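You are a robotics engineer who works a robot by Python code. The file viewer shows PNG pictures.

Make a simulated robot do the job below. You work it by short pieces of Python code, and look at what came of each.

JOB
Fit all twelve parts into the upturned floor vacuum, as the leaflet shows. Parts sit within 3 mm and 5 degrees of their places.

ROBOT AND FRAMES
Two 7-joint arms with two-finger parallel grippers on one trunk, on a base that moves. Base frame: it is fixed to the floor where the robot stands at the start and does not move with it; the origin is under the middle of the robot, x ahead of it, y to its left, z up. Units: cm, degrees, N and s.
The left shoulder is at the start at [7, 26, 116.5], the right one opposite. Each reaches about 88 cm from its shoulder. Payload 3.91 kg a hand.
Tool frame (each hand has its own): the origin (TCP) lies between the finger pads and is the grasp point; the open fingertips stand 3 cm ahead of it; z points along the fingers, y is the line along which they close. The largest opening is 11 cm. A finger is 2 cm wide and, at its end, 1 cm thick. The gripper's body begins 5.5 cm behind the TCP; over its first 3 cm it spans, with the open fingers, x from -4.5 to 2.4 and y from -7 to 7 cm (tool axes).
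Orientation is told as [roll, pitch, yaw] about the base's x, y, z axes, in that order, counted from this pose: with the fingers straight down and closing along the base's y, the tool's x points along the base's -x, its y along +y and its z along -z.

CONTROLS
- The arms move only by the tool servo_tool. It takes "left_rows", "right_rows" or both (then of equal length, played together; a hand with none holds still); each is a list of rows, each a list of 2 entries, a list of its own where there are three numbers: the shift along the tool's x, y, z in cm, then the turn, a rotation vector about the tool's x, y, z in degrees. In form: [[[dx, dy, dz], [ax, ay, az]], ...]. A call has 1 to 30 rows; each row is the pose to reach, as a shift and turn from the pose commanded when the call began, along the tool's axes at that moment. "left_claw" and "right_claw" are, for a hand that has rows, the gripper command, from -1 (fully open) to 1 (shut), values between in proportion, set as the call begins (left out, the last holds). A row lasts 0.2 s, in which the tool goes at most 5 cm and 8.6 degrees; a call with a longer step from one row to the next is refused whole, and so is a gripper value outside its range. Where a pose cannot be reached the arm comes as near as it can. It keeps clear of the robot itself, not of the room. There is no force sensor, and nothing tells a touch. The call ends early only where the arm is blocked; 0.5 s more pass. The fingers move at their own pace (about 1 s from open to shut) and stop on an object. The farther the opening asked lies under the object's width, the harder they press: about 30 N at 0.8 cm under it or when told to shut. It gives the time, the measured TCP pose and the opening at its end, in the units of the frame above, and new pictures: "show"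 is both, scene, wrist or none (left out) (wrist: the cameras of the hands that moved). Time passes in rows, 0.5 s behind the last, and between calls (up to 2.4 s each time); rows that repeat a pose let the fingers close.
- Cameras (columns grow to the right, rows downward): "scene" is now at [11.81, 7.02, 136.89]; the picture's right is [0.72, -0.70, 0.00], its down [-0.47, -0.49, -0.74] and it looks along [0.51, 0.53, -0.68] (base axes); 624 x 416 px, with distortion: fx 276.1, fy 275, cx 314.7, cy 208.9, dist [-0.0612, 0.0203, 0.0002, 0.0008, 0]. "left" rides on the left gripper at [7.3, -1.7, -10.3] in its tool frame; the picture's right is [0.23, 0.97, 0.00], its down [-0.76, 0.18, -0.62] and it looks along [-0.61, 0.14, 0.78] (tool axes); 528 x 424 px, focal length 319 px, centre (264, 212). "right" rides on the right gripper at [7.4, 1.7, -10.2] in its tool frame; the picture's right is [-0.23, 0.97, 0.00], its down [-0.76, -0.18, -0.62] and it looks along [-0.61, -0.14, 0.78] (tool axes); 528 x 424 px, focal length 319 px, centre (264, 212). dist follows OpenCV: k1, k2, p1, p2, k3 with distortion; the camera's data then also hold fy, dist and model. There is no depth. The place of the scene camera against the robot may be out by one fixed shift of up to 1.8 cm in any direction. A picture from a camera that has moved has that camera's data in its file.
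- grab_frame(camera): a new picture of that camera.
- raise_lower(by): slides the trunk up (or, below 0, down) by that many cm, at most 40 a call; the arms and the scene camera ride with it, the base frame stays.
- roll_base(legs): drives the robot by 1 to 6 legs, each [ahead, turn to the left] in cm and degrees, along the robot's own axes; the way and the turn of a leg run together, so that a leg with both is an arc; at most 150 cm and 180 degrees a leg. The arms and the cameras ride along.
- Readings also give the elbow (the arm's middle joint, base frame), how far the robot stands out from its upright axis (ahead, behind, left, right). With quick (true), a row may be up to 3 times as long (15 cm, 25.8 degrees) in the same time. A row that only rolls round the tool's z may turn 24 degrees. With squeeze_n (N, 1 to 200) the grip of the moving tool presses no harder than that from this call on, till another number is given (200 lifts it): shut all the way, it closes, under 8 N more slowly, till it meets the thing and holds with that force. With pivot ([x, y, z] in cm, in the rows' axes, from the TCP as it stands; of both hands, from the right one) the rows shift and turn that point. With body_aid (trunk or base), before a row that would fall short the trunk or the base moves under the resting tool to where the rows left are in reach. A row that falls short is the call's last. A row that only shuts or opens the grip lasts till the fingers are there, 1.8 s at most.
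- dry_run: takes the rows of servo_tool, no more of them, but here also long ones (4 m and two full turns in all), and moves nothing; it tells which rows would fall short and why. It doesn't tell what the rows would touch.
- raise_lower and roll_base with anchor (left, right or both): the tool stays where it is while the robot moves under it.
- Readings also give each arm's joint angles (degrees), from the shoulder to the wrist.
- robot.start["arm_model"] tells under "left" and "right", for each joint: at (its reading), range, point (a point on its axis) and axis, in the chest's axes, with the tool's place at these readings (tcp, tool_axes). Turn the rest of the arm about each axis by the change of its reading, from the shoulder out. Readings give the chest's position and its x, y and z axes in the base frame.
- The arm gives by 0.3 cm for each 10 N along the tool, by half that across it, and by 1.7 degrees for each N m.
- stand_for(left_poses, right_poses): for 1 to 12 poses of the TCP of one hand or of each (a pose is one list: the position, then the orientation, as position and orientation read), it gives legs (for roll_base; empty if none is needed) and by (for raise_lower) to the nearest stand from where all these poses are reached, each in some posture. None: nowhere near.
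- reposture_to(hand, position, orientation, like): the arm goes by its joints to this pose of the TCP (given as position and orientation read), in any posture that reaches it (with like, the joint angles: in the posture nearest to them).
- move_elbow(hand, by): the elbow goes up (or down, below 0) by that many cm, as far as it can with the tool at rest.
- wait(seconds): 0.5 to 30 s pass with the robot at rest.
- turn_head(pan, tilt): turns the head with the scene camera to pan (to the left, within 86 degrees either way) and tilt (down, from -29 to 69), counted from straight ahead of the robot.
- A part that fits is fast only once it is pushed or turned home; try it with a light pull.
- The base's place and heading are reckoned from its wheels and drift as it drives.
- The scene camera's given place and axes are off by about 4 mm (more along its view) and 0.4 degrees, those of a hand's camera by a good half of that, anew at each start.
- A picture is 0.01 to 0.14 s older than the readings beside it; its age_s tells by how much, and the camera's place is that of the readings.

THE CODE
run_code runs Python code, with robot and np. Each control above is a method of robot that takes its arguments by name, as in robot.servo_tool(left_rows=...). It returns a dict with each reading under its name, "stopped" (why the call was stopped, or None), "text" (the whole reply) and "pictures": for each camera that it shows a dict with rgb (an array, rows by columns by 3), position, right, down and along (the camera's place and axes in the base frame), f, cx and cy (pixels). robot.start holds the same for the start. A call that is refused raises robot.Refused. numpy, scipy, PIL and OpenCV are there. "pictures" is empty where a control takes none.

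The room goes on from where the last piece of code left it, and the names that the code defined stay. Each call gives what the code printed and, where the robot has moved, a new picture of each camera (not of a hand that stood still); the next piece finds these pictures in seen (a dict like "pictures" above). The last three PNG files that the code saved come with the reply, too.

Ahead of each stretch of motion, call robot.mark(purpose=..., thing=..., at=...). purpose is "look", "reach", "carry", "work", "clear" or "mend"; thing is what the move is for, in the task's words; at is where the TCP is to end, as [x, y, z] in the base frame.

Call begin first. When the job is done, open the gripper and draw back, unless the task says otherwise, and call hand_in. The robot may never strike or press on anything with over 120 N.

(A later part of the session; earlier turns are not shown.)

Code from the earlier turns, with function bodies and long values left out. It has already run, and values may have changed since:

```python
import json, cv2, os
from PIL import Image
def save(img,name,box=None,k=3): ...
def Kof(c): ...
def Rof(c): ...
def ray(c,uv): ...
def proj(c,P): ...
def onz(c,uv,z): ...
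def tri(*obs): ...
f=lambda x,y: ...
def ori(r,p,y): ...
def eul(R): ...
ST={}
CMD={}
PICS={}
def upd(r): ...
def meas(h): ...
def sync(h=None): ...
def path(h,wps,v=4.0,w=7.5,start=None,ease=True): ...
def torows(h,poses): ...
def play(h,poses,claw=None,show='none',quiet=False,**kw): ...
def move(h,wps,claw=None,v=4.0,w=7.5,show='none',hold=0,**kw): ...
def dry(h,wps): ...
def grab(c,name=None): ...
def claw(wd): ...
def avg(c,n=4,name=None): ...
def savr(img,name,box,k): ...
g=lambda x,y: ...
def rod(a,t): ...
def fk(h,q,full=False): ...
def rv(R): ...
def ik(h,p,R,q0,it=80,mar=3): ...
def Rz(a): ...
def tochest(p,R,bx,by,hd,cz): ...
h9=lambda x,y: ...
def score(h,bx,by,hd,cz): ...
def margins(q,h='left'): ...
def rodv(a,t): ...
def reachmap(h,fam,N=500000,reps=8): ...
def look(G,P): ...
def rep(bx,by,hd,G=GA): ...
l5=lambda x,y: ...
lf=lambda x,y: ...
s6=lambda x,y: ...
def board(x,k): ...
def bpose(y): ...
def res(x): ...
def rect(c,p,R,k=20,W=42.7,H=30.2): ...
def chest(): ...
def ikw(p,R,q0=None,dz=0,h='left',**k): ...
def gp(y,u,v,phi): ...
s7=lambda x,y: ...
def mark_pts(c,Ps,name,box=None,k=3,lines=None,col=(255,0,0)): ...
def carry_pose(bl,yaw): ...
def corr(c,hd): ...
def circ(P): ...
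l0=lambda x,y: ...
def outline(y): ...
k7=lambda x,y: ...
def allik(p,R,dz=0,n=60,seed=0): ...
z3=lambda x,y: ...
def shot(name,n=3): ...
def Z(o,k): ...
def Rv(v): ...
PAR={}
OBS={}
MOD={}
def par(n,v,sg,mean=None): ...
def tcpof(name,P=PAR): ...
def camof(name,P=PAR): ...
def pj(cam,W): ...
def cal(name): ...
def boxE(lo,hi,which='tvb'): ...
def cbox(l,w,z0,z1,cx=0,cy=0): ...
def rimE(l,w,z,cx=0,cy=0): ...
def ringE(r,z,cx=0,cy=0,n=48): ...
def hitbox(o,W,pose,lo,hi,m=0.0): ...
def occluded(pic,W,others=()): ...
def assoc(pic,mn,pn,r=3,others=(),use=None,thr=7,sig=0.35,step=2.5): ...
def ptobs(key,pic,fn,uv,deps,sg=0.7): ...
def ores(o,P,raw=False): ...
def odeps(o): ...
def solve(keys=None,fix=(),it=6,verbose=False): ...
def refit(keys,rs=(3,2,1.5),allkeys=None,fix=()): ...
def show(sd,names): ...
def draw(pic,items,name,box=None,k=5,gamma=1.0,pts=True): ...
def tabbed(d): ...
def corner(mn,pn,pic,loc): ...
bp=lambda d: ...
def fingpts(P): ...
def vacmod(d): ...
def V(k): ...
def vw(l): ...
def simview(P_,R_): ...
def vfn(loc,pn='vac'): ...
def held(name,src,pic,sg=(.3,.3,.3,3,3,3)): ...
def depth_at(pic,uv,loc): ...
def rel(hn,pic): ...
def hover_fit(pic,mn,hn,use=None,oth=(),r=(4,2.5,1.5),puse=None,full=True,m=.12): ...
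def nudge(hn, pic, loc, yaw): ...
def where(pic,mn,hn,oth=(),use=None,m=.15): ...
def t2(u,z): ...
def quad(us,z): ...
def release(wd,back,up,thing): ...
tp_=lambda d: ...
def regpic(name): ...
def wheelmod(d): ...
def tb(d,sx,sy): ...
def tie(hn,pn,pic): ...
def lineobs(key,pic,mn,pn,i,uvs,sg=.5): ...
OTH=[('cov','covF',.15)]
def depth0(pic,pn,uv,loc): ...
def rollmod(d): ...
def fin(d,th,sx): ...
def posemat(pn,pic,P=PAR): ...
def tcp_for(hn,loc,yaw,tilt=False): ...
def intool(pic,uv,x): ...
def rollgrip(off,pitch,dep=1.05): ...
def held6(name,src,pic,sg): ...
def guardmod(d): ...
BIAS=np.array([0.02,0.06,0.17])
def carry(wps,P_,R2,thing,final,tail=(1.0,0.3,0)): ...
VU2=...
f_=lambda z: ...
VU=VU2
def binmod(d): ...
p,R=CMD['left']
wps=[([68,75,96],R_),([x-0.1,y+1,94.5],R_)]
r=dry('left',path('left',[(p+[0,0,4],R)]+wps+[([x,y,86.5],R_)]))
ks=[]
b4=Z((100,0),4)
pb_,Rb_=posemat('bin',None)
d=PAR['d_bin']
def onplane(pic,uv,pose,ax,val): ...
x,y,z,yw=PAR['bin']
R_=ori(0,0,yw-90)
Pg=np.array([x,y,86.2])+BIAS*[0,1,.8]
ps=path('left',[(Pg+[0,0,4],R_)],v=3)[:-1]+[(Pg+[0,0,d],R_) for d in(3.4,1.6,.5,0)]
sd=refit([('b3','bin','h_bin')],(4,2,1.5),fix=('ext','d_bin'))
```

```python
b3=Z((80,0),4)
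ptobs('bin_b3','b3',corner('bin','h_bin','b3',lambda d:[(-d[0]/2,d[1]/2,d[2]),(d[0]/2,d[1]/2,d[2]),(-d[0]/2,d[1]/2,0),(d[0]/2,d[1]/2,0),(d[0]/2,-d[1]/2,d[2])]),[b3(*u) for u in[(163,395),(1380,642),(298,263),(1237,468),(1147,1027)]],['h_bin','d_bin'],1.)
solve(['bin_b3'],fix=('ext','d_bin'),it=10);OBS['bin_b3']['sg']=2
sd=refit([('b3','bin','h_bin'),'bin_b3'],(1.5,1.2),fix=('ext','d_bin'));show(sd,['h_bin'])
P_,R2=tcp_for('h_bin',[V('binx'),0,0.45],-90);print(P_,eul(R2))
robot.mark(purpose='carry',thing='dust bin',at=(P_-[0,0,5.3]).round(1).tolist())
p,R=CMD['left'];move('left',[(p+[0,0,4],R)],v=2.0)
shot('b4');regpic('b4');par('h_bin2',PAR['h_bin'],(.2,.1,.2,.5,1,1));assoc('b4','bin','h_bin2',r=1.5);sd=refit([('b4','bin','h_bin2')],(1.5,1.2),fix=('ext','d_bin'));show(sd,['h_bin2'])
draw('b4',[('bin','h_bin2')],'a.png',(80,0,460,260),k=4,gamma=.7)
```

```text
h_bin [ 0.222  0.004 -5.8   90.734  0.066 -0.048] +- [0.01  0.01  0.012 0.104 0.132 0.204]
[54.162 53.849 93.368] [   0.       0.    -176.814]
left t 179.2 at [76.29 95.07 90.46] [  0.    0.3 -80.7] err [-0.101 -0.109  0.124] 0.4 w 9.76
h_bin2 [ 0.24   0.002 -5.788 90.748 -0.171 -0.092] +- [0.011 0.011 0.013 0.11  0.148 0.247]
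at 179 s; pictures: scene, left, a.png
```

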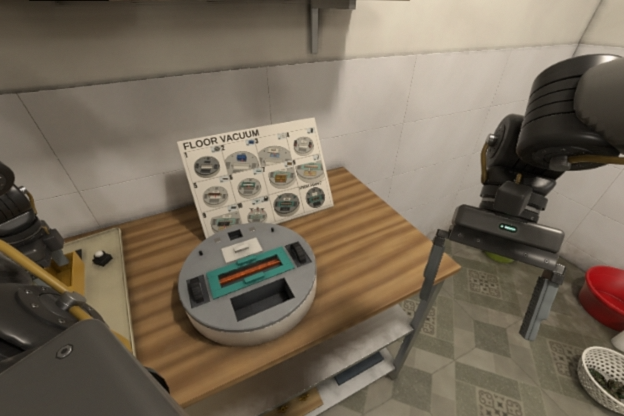

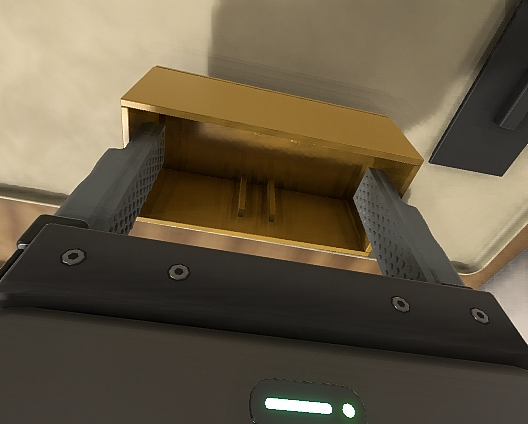

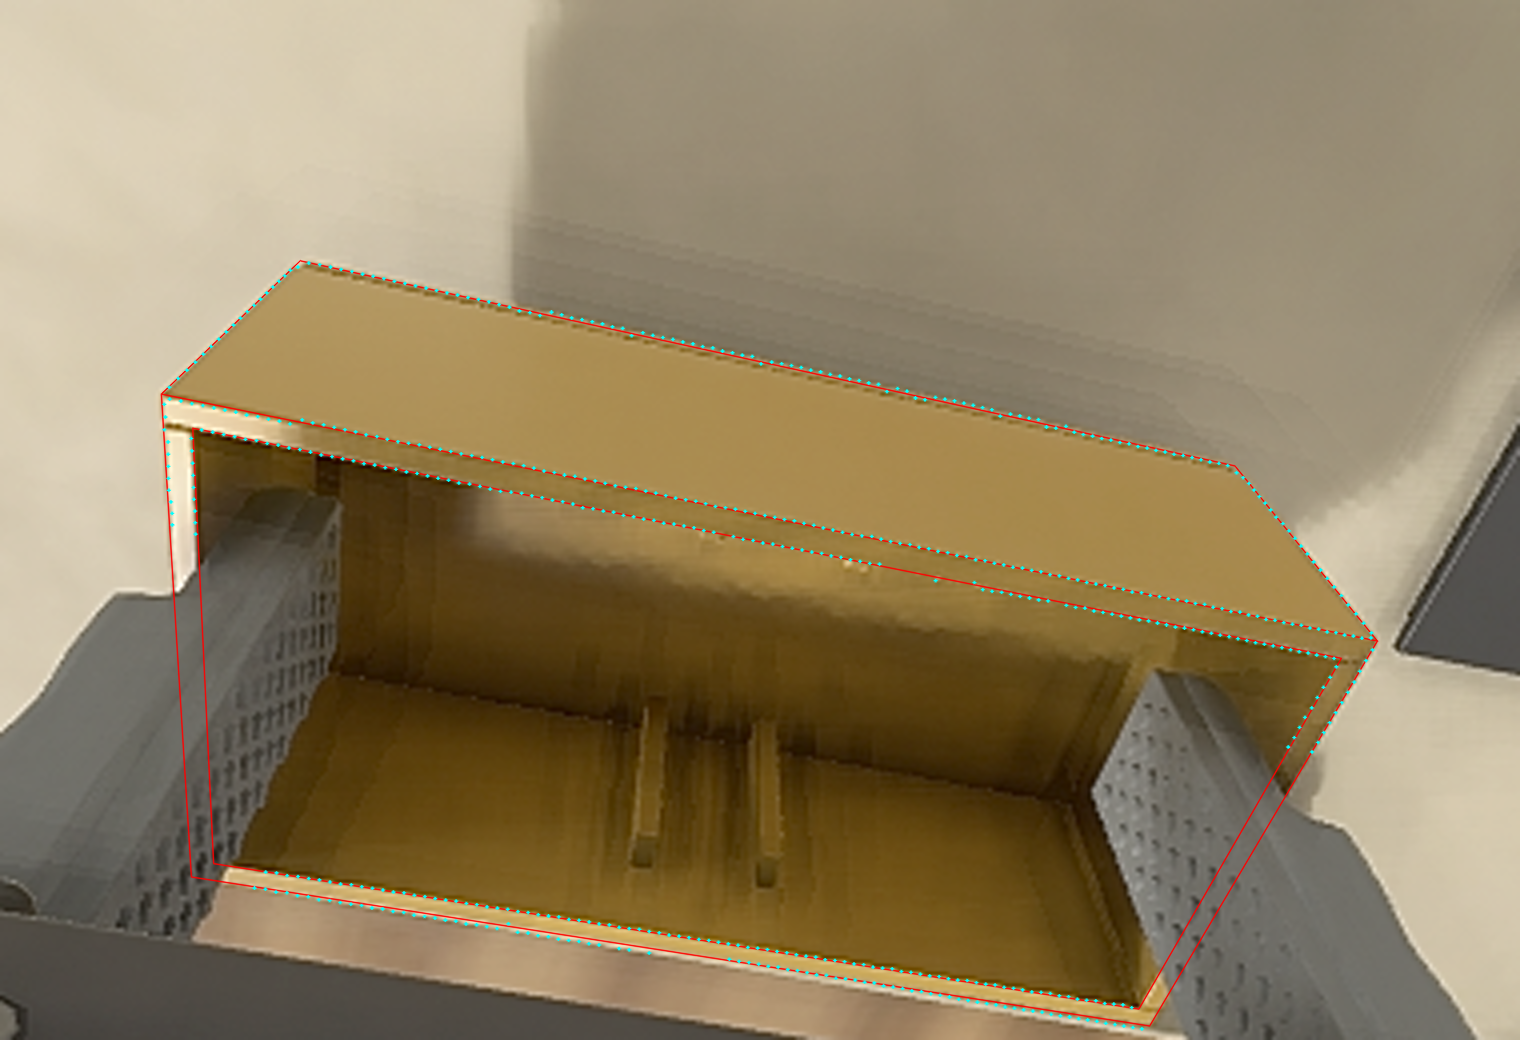

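```python
P_,R2=tcp_for('h_bin2',[V('binx'),0,0.5],-90);P_=P_+BIAS*[0,.5,.6]
ok=carry([([74,86,96.8],ori(0,0,-105)),([63,64,97],ori(0,0,-160)),(P_+[0.5,0.5,3.2],R2),(P_+[0,0,2.0],R2)],P_,R2,'dust bin',P_-[0,0,5.7])
if ok:
    par('h_bin3',PAR['h_bin2'],(.05,.05,.05,.3,.4,.4))
    shot('b5');regpic('b5')
    def gfix(pic,oth): assoc(pic,'gua','guaF',r=3,others=oth,use=list(range(8)))
    assoc('b5','vac','vac',r=4,others=[('bin','h_bin3',.1)]+OTH,use=VU);assoc('b5','bin','h_bin3',r=1.5)
    sd=refit([('b5','vac','vac'),('b5','bin','h_bin3')],(4,2,1.5),fix=('ext','vac','d_vac','d_bin'));print(PAR['h_bin3'],rel('h_bin3','b5'),PAR['p_b5'],sd['p_b5'],V('binx'))
    draw('b5',[('vac','vac'),('bin','h_bin3'),('gua','guaF')],'a.png',(60,0,480,280),k=4,gamma=.7)
```

```text
every row is in reach
left t 183.5 at [54.18 53.84 93.41] [   0.1    0.4 -176.7] err [ 0.001 -0.038 -0.098] 0.4 w 9.76
[-46.3, 138.1, 25.9, 141.2, -47.2, -1.8, 52.7]
[ 0.201 -0.005 -5.782 90.705  0.056 -0.012] (array([-9.232,  0.013,  0.501]), array([  0.423,  -0.109, -89.878])) [ 0.004  0.    -0.001 -0.005 -0.001 -0.019] [0.024 0.07  0.058 0.099 0.099 0.092] -9.29307294154924
at 184 s; pictures: scene, left, a.png
```

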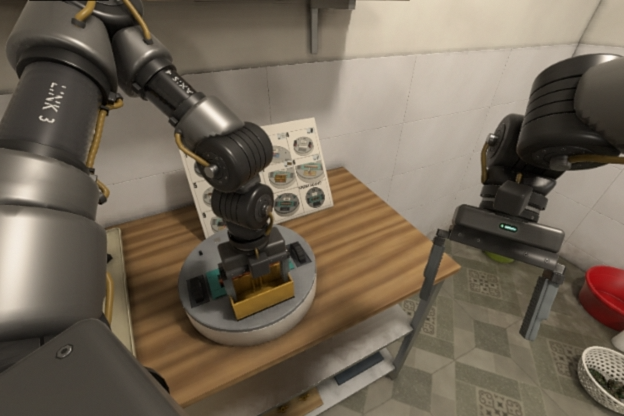

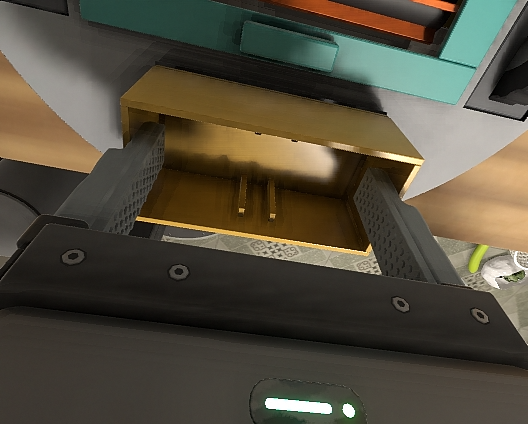

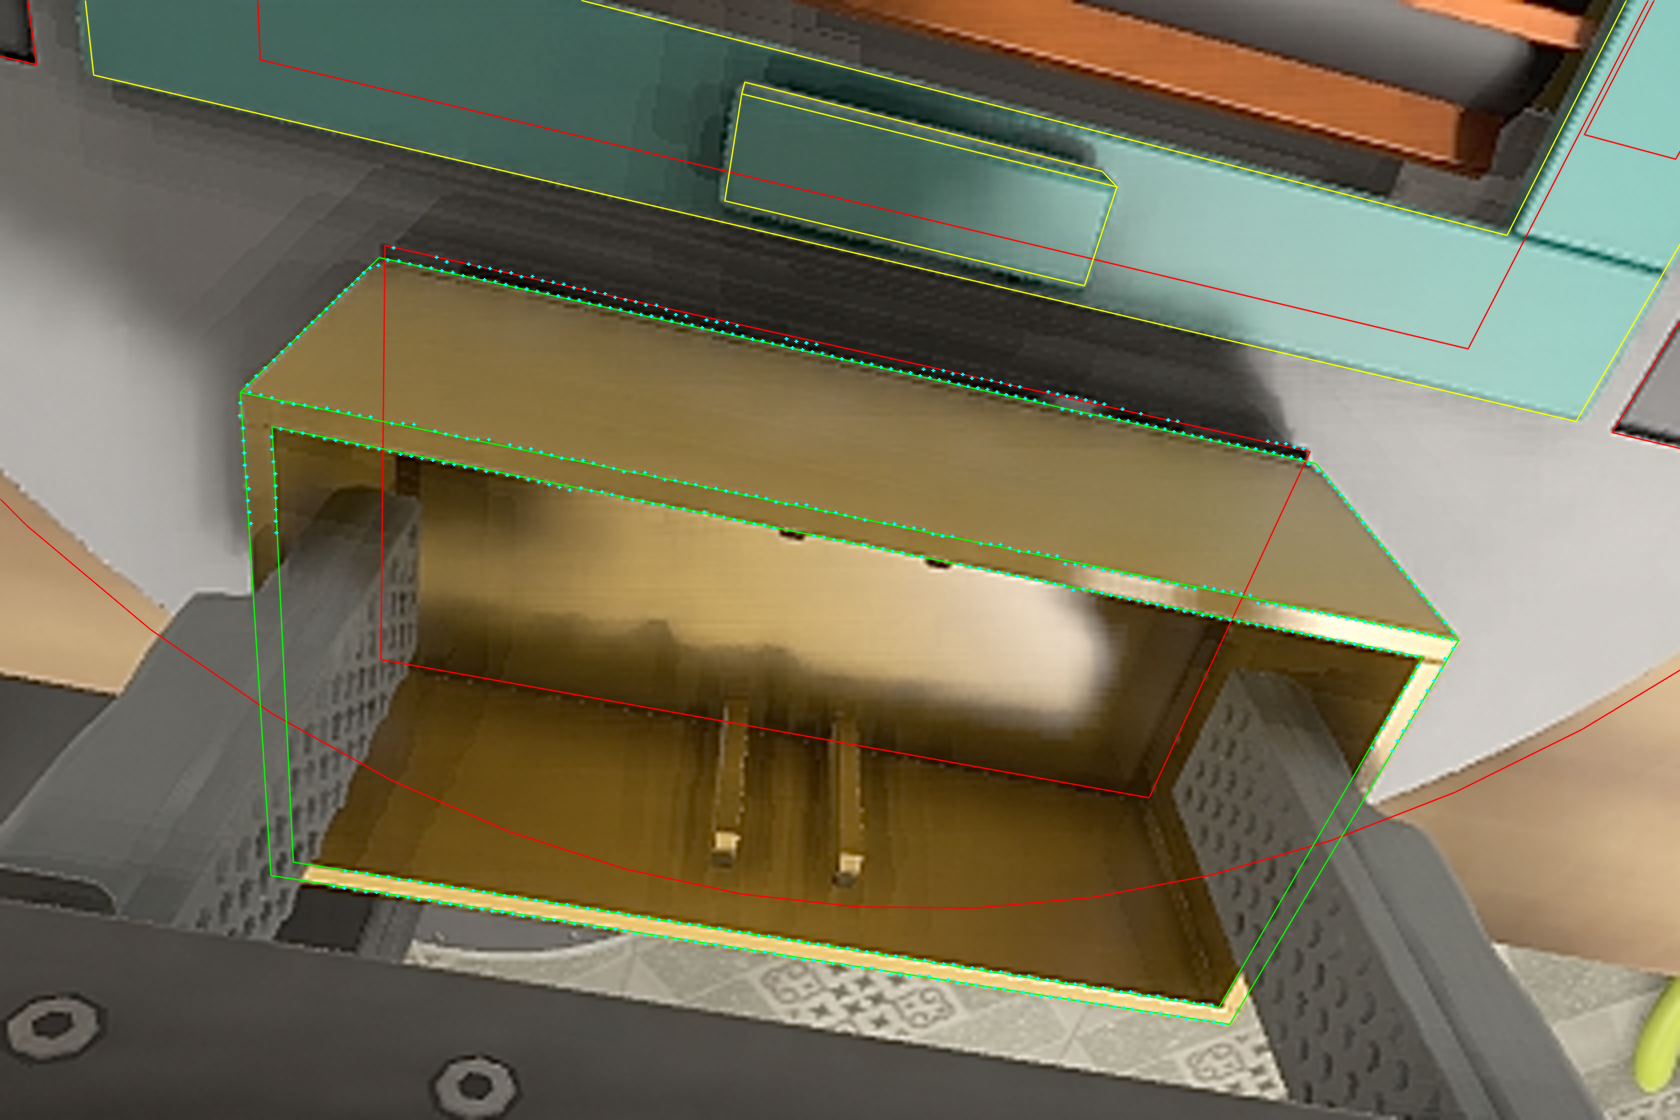

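```python
import inspect
P1,R1=nudge('h_bin3','b5',[V('binx'),0,0.3],-90)
P2,_=nudge('h_bin3','b5',[V('binx'),0,-0.8],-90)
Pf,_=nudge('h_bin3','b5',[V('binx'),0,-4.9],-90)
print(P1,P2,Pf,eul(R1))
robot.mark(purpose='carry',thing='dust bin',at=Pf.round(1).tolist())
play('left',[(P1,R1),((P1+P2)/2,R1),(P2,R1)])
where('b6','bin','h_bin3',oth=OTH)
draw('b6',[('vac','vac'),('bin','h_bin3')],'a.png',(0,0,528,424),2)
```

```text
[54.12  53.861 93.308] [54.12  53.861 92.208] [54.12  53.861 88.108] [   0.       0.    -176.951]
left t 184.6 at [54.03 53.82 92.02] [   0.1    0.3 -176.8] err [-0.09  -0.041 -0.188] 0.4 w 9.76
rel [-9.334 -0.024 -0.812] [  0.387  -0.134 -90.   ] tcp-cmd [-0.052 -0.038 -0.119] pic [0. 0. 0.]
at 185 s; pictures: scene, left, a.png
```

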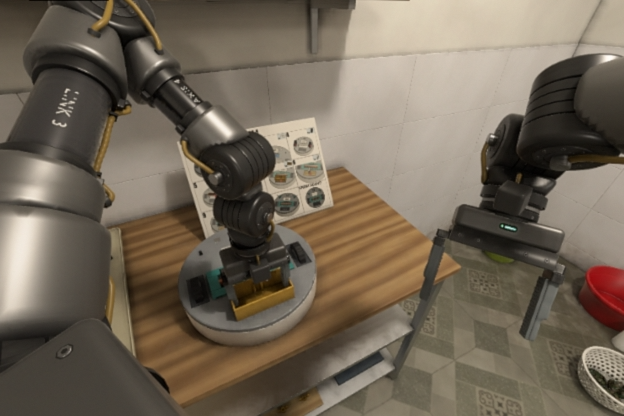

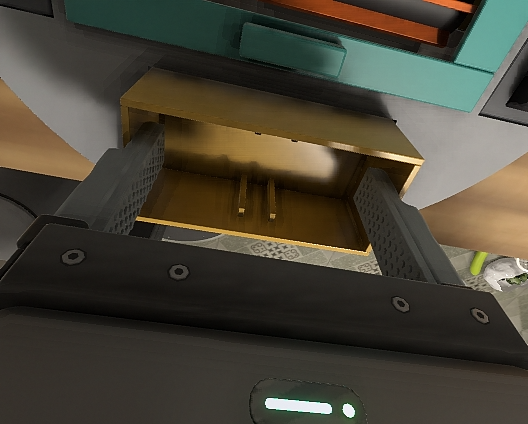

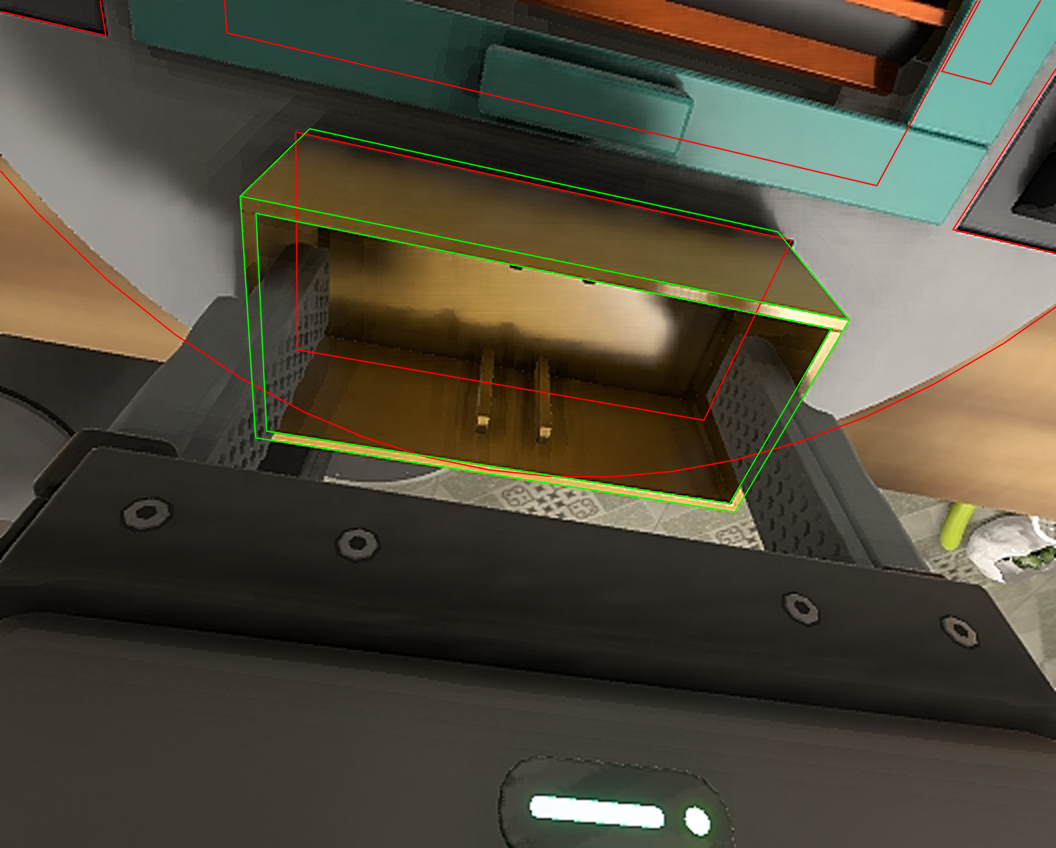

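```python
P1,R1=nudge('h_bin3','b6',[V('binx'),0,-0.8],-90)
print(P1-CMD['left'][0])
ps=[(P1-[0,0,d],R1) for d in (0.8,2.0,3.1,3.8,4.2,4.5)]
play('left',ps)
where('b7','bin','h_bin3',oth=OTH)
draw('b7',[('vac','vac'),('bin','h_bin3')],'a.png',(0,0,528,424),2)
```

```text
[0.039 0.027 0.012]
left t 186.2 at [54.04 53.87 87.91] [   0.1    0.3 -176.8] err [-0.119 -0.017  0.19 ] 0.4 w 9.76
rel [-9.313  0.015 -4.997] [  0.342  -0.086 -90.014] tcp-cmd [-0.068 -0.03   0.184] pic [ 0. -0.  0.]
at 186 s; pictures: scene, left, a.png
```

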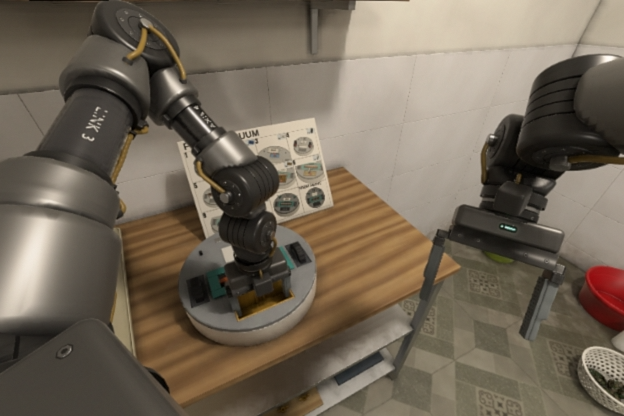

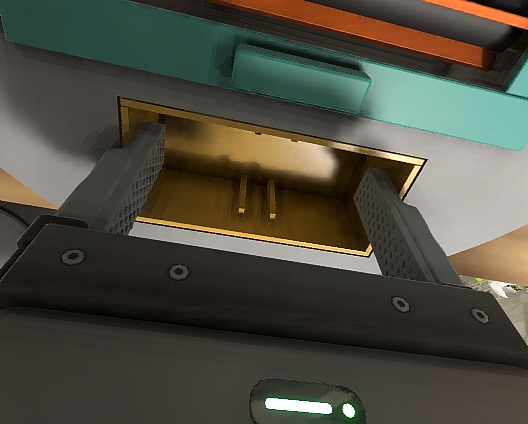

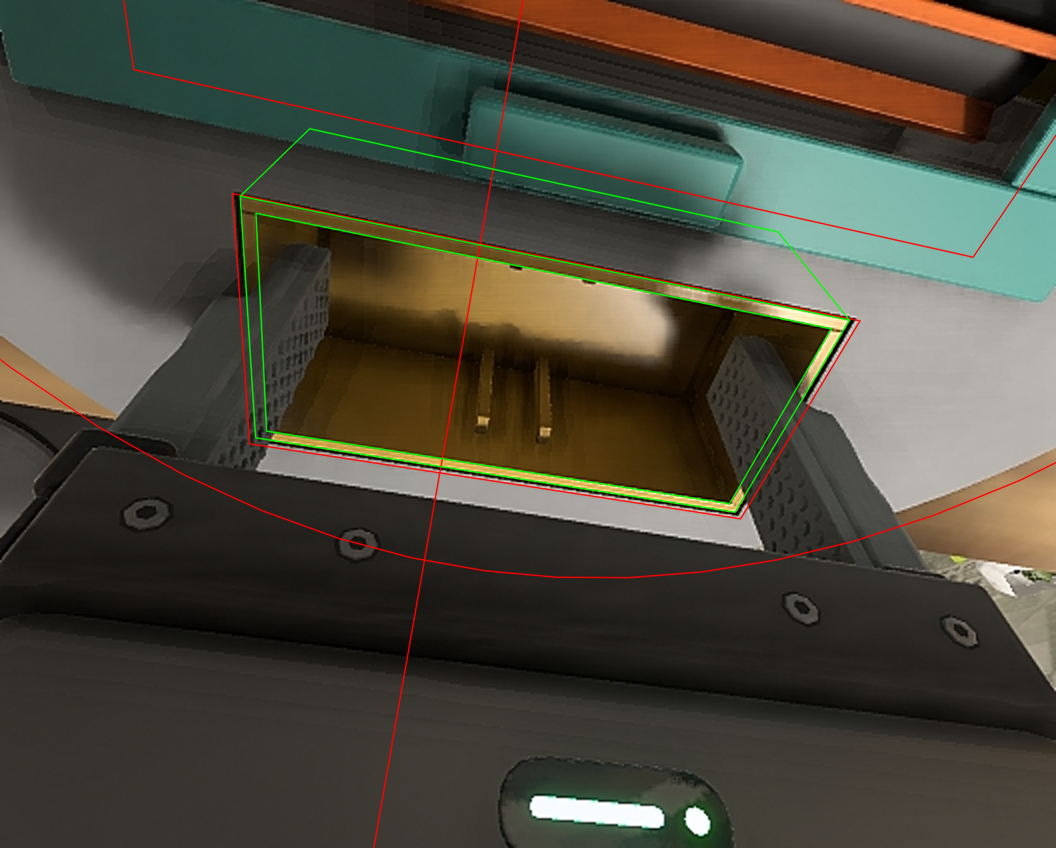

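```python
p,R=CMD['left']
robot.mark(purpose='work',thing='dust bin',at=(p+[0,0,0.2]).round(1).tolist())
play('left',[(p-[0,0,0.25],R)])
where('b8','bin','h_bin3',oth=OTH)
print(list(PICS))
for n in ['b1','b2','x1']:
    if n in PICS: print(n,PICS[n]['tcp'][0],eul(PICS[n]['tcp'][1]))
Image.fromarray(np.vstack([np.hstack([PICS[a]['rgb'],PICS[b]['rgb']]) for a,b in [('b1','x1'),('g1','r1')]])).save('a.png')
```

```text
left t 186.6 at [54.04 53.87 87.91] [   0.1    0.4 -176.8] err [-0.119 -0.017  0.44 ] 0.4 w 9.76
rel [-9.337  0.007 -4.932] [  0.407  -0.073 -90.009] tcp-cmd [-0.098 -0.04   0.499] pic [-0.005 -0.     0.003]
['leaf1', 'sc1', 'floor', 'floor2', 'base', 'base2', 'sc2', 'base3', 'room', 'base4', 'farside', 'leafmoved', 'sc5', 'sc6', 'leafsettle', 'sc7', 'leafedge', 'sc8', 'leafpre', 'bat1', 'bat2', 'bat3', 'bat4', 'v1', 'L0', 'v2', 'v3', 'v4', 'v5', 'v6', 'v7', 'c1', 'c2', 'c3', 'c4', 'c5', 'c6', 'c7', 'w1', 'w2', 'w3', 'w4', 'w4b', 'w5', 'w6', 'w7', 'x1', 'x2', 'x3', 'x4', 'x5', 'x6', 'r1', 'r2', 'r3', 'r4', 'r5', 'r6', 'r7', 'r8', 'g1', 'g2', 'g3', 'g4', 'g5', 'g6', 'g7', 'b1', 'b2', 'b3', 'b4', 'b5', 'b6', 'b7', 'b8']
b1 [76.43 95.92 94.38] [ -0.1   0.2 -80.7]
b2 [76.38 95.31 86.17] [  0.    0.2 -80.7]
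x1 [ 70.13 103.35  93.42] [ -0.2  -0.1 161.1]
at 187 s; pictures: scene, a.png
```

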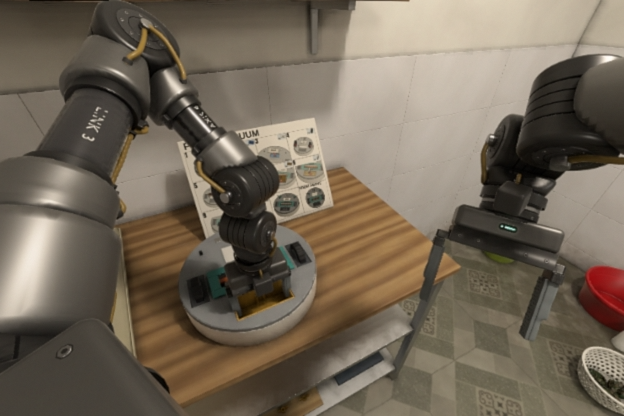

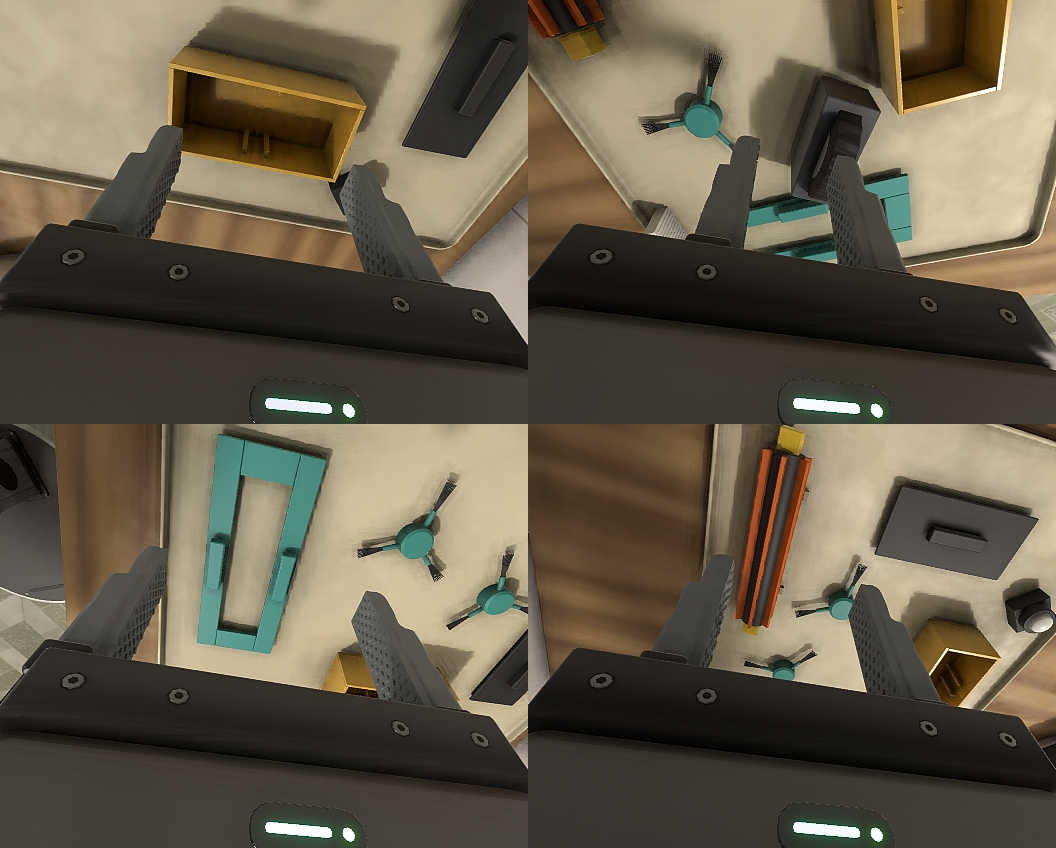

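```python
print(PICS['leaf1']['rgb'].shape)
save(PICS['leaf1']['rgb'],'a.png',None,2) if False else Image.fromarray(cv2.resize(PICS['leaf1']['rgb'],None,fx=2.5,fy=2.5,interpolation=cv2.INTER_CUBIC)).save('a.png')
F=np.array([57.7,116.7,82.5])
for n,c in PICS.items():
    try:
        d=F-np.array(c['position']);z=d@np.array(c['along'])
        u=c['cx']+c['f']*(d@np.array(c['right']))/z;v=c['cy']+c['f']*(d@np.array(c['down']))/z
        if z>0 and 0<u<c['rgb'].shape[1] and 0<v<c['rgb'].shape[0]: print(n,round(u),round(v),round(z),c['rgb'].shape)
    except Exception as e: print(n,e)
print(MOD.keys())
```

```text
(424, 528, 3)
sc1 213 128 118 (416, 624, 3)
floor2 414 185 123 (416, 624, 3)
sc2 81 302 69 (416, 624, 3)
sc5 221 270 78 (416, 624, 3)
x1 137 246 30 (424, 528, 3)
x2 84 279 24 (424, 528, 3)
r1 173 301 41 (424, 528, 3)
dict_keys(['bat', 'vac', 'cov', 'wh', 'rol', 'gua', 'bin'])
at 187 s; pictures: a.png
```

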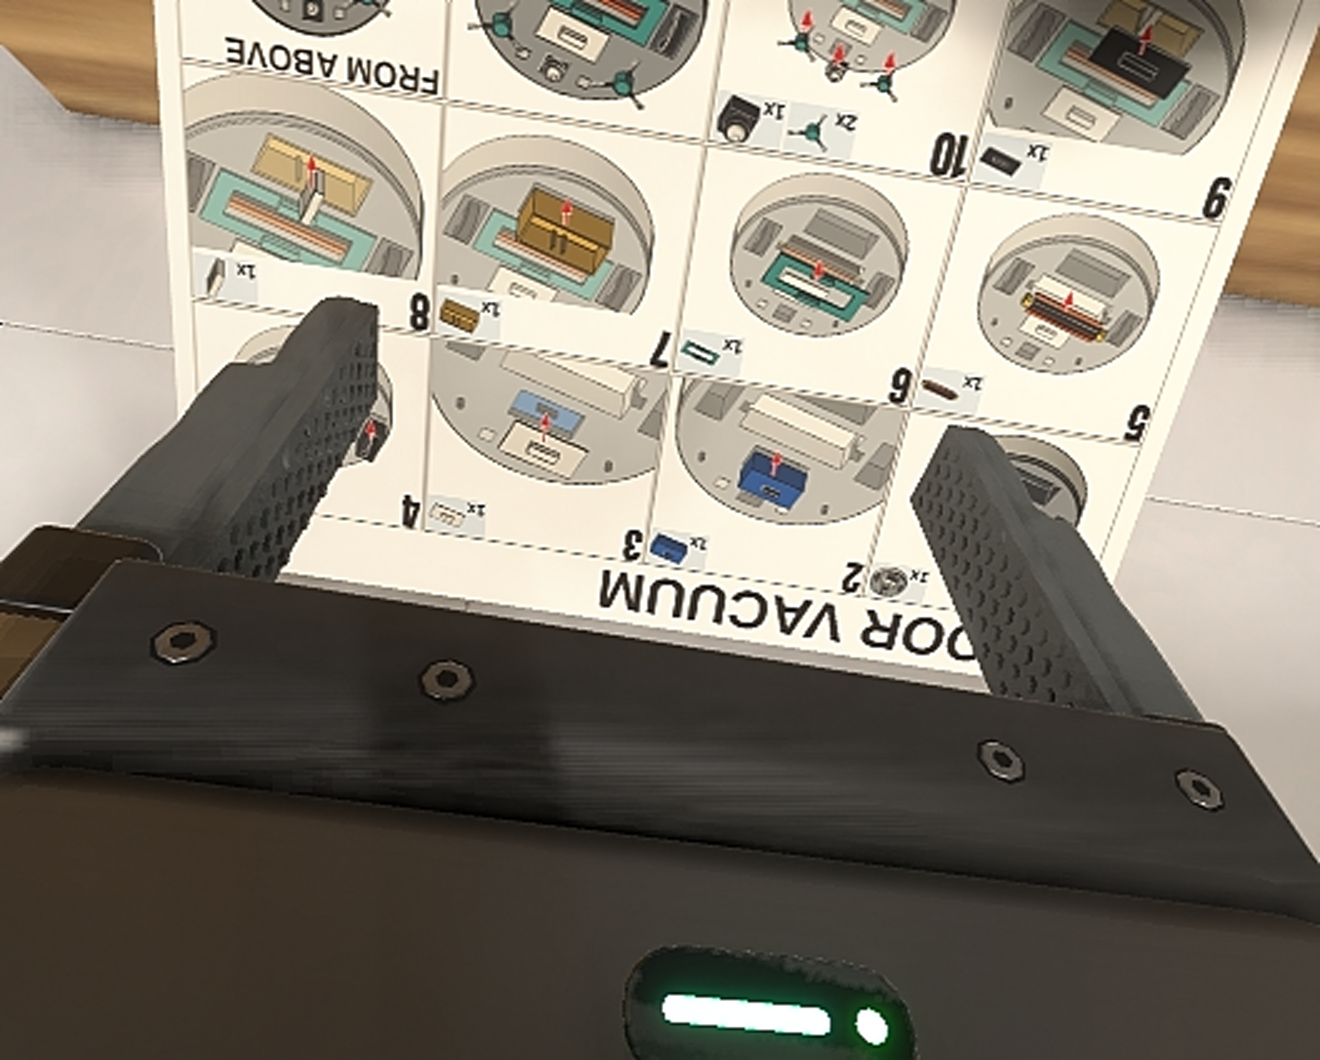

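```python
a=cv2.resize(PICS['leaf1']['rgb'][25:135,70:180][::-1,::-1],None,fx=7,fy=7,interpolation=cv2.INTER_CUBIC)
Image.fromarray(a).save('a.png')
b=cv2.resize(PICS['x1']['rgb'][180:260,90:190],None,fx=6,fy=6,interpolation=cv2.INTER_CUBIC)
c=cv2.resize(PICS['sc5']['rgb'][245:295,195:250],None,fx=9.6,fy=9.6,interpolation=cv2.INTER_CUBIC)
d=cv2.resize(PICS['sc2']['rgb'][277:327,55:110],None,fx=9.6,fy=9.6,interpolation=cv2.INTER_CUBIC)
Image.fromarray(np.hstack([b,c,d])).save('b.png')
```

```text
at 187 s; pictures: a.png, b.png
```

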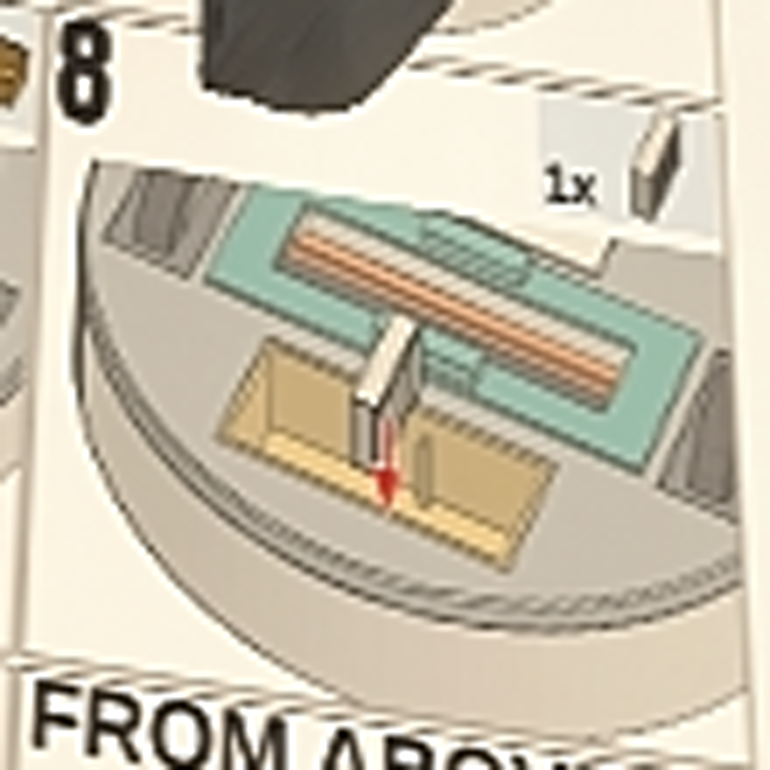

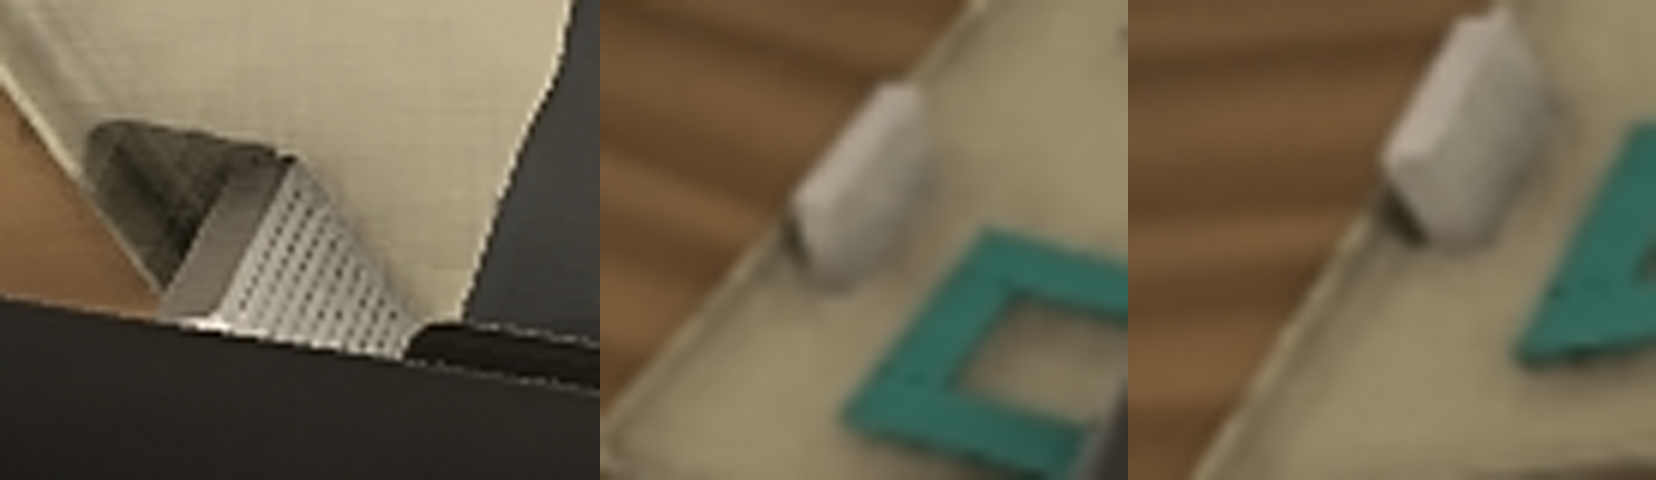

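```python
p,R=CMD['left']
Fv=np.array([58.0,116.7,92.5]);RF=ori(0,0,-175)
wps=[(p+[0,0,7.5],R),(np.array([62,64,99.]),R),(np.array([65,78,100.]),R),(np.array([63,95,99.]),RF),(Fv+[0,-3,3],RF),(Fv,RF)]
ps=path('left',wps);print(len(ps));r=dry('left',ps)
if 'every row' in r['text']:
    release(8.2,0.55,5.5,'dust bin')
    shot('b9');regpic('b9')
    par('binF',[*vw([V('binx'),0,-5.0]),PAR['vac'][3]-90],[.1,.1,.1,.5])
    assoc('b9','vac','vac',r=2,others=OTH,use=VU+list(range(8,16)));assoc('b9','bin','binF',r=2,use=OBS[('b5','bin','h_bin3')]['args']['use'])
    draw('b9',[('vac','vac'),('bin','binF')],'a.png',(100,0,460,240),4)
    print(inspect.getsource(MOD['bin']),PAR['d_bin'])
```

```text
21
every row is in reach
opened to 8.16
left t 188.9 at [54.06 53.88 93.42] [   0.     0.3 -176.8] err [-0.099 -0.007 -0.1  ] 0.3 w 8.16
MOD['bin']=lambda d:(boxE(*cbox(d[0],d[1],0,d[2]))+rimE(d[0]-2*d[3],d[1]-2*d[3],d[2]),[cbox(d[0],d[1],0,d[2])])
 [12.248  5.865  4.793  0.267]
at 189 s; pictures: scene, left, a.png
```

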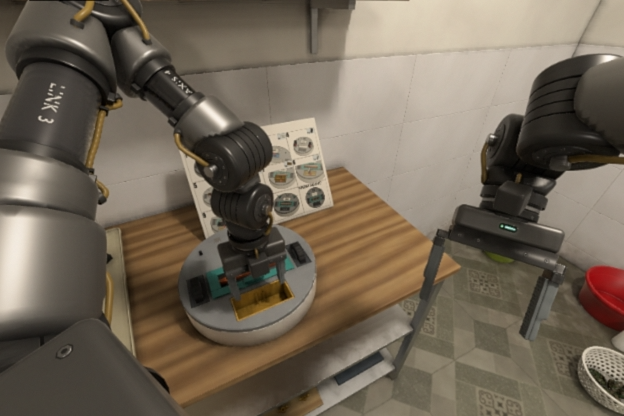

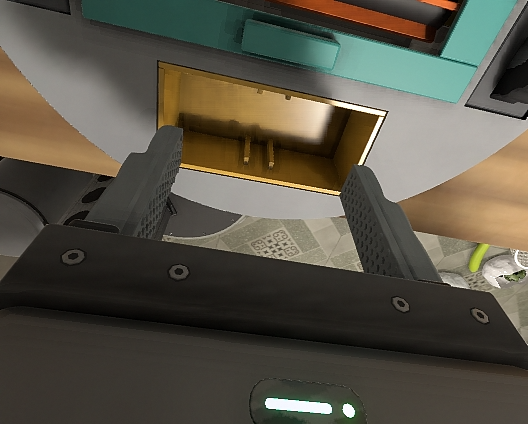

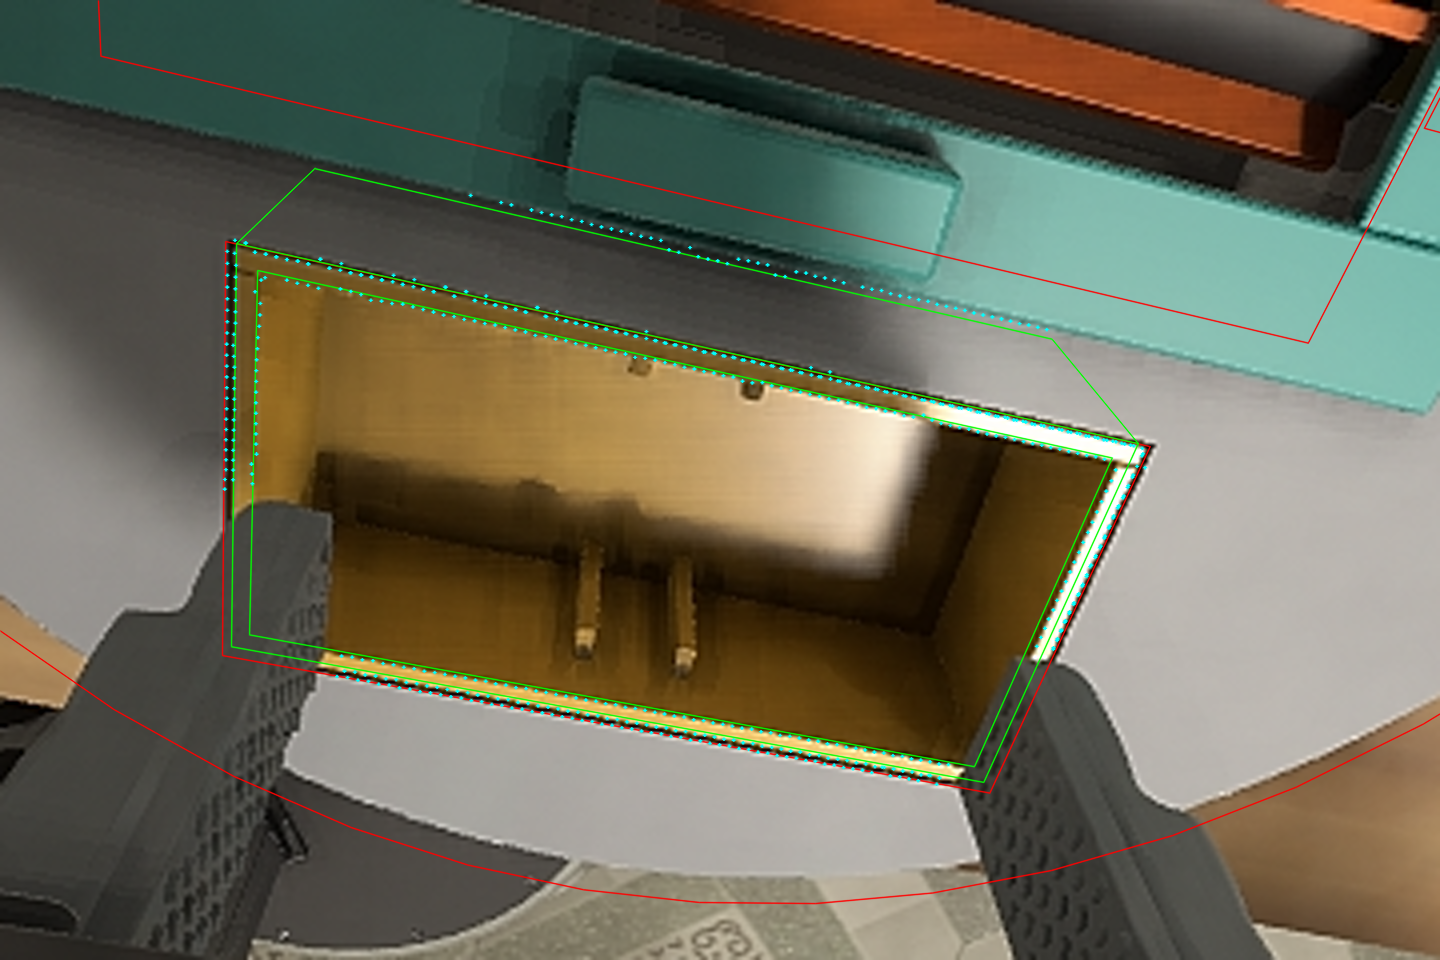

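```python
OBS.pop(('b9','bin','binF'),None)
p,R=CMD['left']
wps=[(np.array([62,63,98.]),R),(np.array([65,78,100.]),R),(np.array([63,95,99.]),RF),(Fv+[0,-3,3],RF),(Fv,RF)]
ps=path('left',wps);r=dry('left',ps+[(Fv-[0,0,4],RF),(Fv-[0,0,7],RF)])
if 'every row' in r['text']:
    robot.mark(purpose='reach',thing='filter',at=[58.0,116.7,85.5])
    play('left',ps,claw=claw(5.0))
    shot('f1');regpic('f1');print(ST['left_joint angles'])
    save(PICS['f1'],'a.png',(170,40,370,240),5)
```

```text
every row is in reach
left t 193.1 at [ 57.88 116.64  92.53] [   0.1    0.2 -175.1] err [-0.12 -0.06  0.03] 0.2 w 5.01
[45.3, 141.1, -124.1, 97.4, -22.2, 26.5, -63.9]
at 193 s; pictures: scene, left, a.png
```

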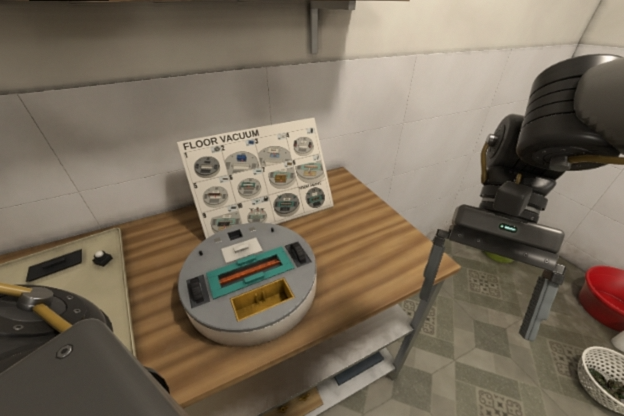

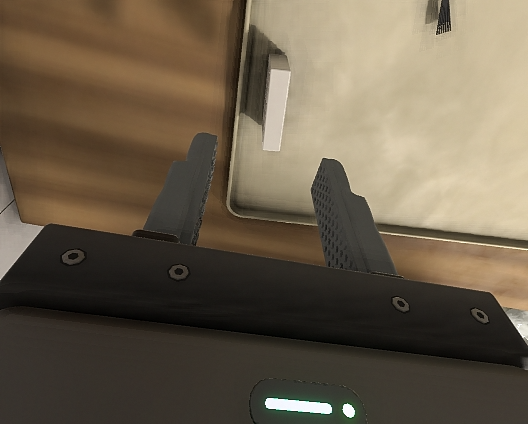

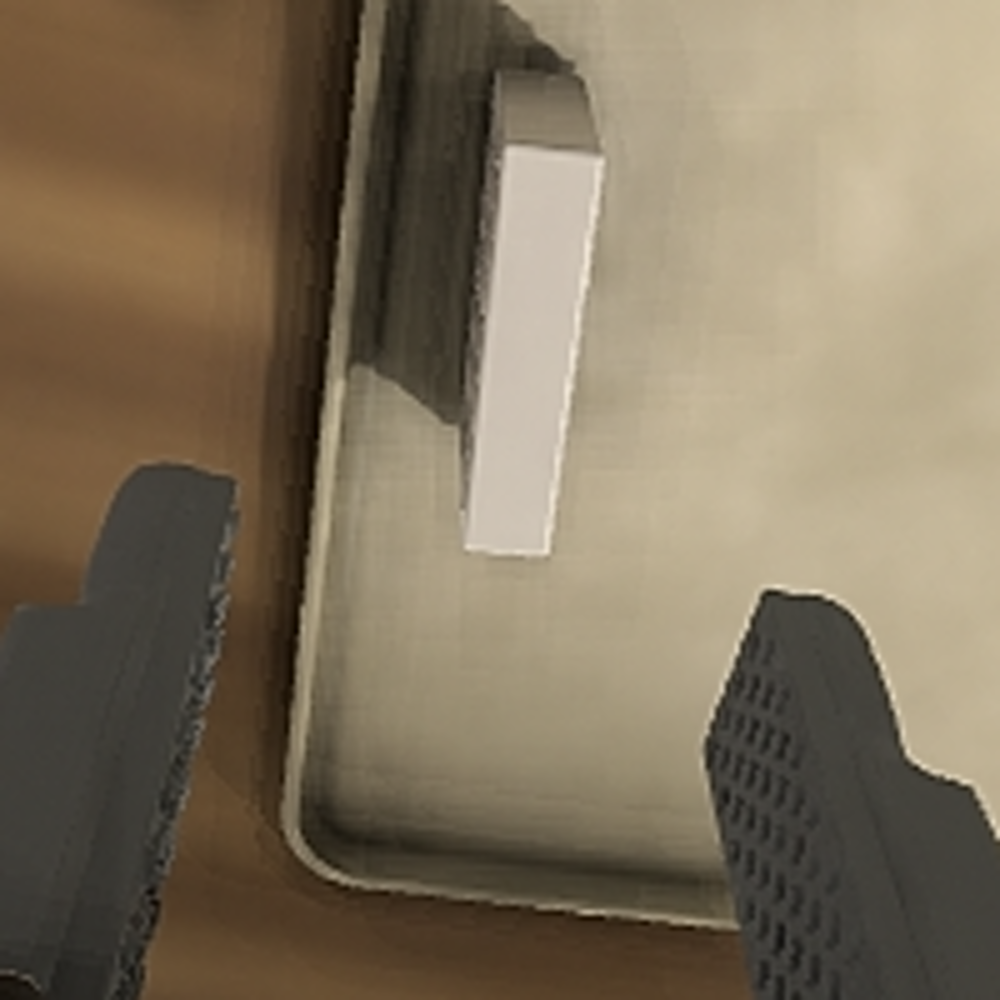

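```python
MOD['fil']=lambda d:(boxE(*cbox(d[0],d[1],0,d[2])),[cbox(d[0],d[1],0,d[2])])
par('d_fil',[5.0,1.1,4.2],[.4,.2,.5])
par('fil',[57.7,117.4,80.3,-175+0.0],[2,2,.06,15])
z=Z((170,40),5)
uv=[z(505,146),z(603,155),z(550,555),z(465,549),z(497,68),z(579,76)] if callable(z) else None
print(uv)
# local +x = hand +x (away from the camera); picture right = tool +y
loc=lambda d:[[-d[0]/2,-d[1]/2,d[2]],[-d[0]/2,d[1]/2,d[2]],[d[0]/2,d[1]/2,d[2]],[d[0]/2,-d[1]/2,d[2]],[-d[0]/2,-d[1]/2,0],[-d[0]/2,d[1]/2,0]]
ptobs('filpts','f1',corner('fil','fil','f1',loc),uv,['fil','d_fil'],0.7)
print(odeps(OBS['filpts']))
sd=solve(['filpts'],fix=('ext','p_f1'),it=15);print(PAR['fil'],PAR['d_fil'],sd)
OBS.pop('filpts')
assoc('f1','fil','fil',r=2);assoc('x1','fil','fil',r=3)
sd=refit([('f1','fil','fil')],(2,1.5),fix=('ext',));print(PAR['fil'],PAR['d_fil'],sd)
draw('f1',[('fil','fil')],'a.png',(230,40,330,170),7)
draw('x1',[('fil','fil')],'b.png',(90,180,190,260),7)
```

```text
[array([270.6,  68.8]), array([290.2,  70.6]), array([279.6, 150.6]), array([262.6, 149.4]), array([269. ,  53.2]), array([285.4,  54.8])]
['ext', 'p_f1', 'fil', 'd_fil']
[  58.615  116.228   80.299 -167.216] [5.025 1.113 3.926] {'d_fil': array([0.069, 0.036, 0.147]), 'fil': array([0.052, 0.028, 0.06 , 0.437])}
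[  58.586  116.217   80.3   -166.508] [5.079 1.173 3.857] {'d_fil': array([0.043, 0.02 , 0.089]), 'fil': array([0.083, 0.075, 0.06 , 0.325]), 'p_f1': array([0.07 , 0.07 , 0.06 , 0.097, 0.099, 0.1  ])}
at 193 s; pictures: a.png, b.png
```

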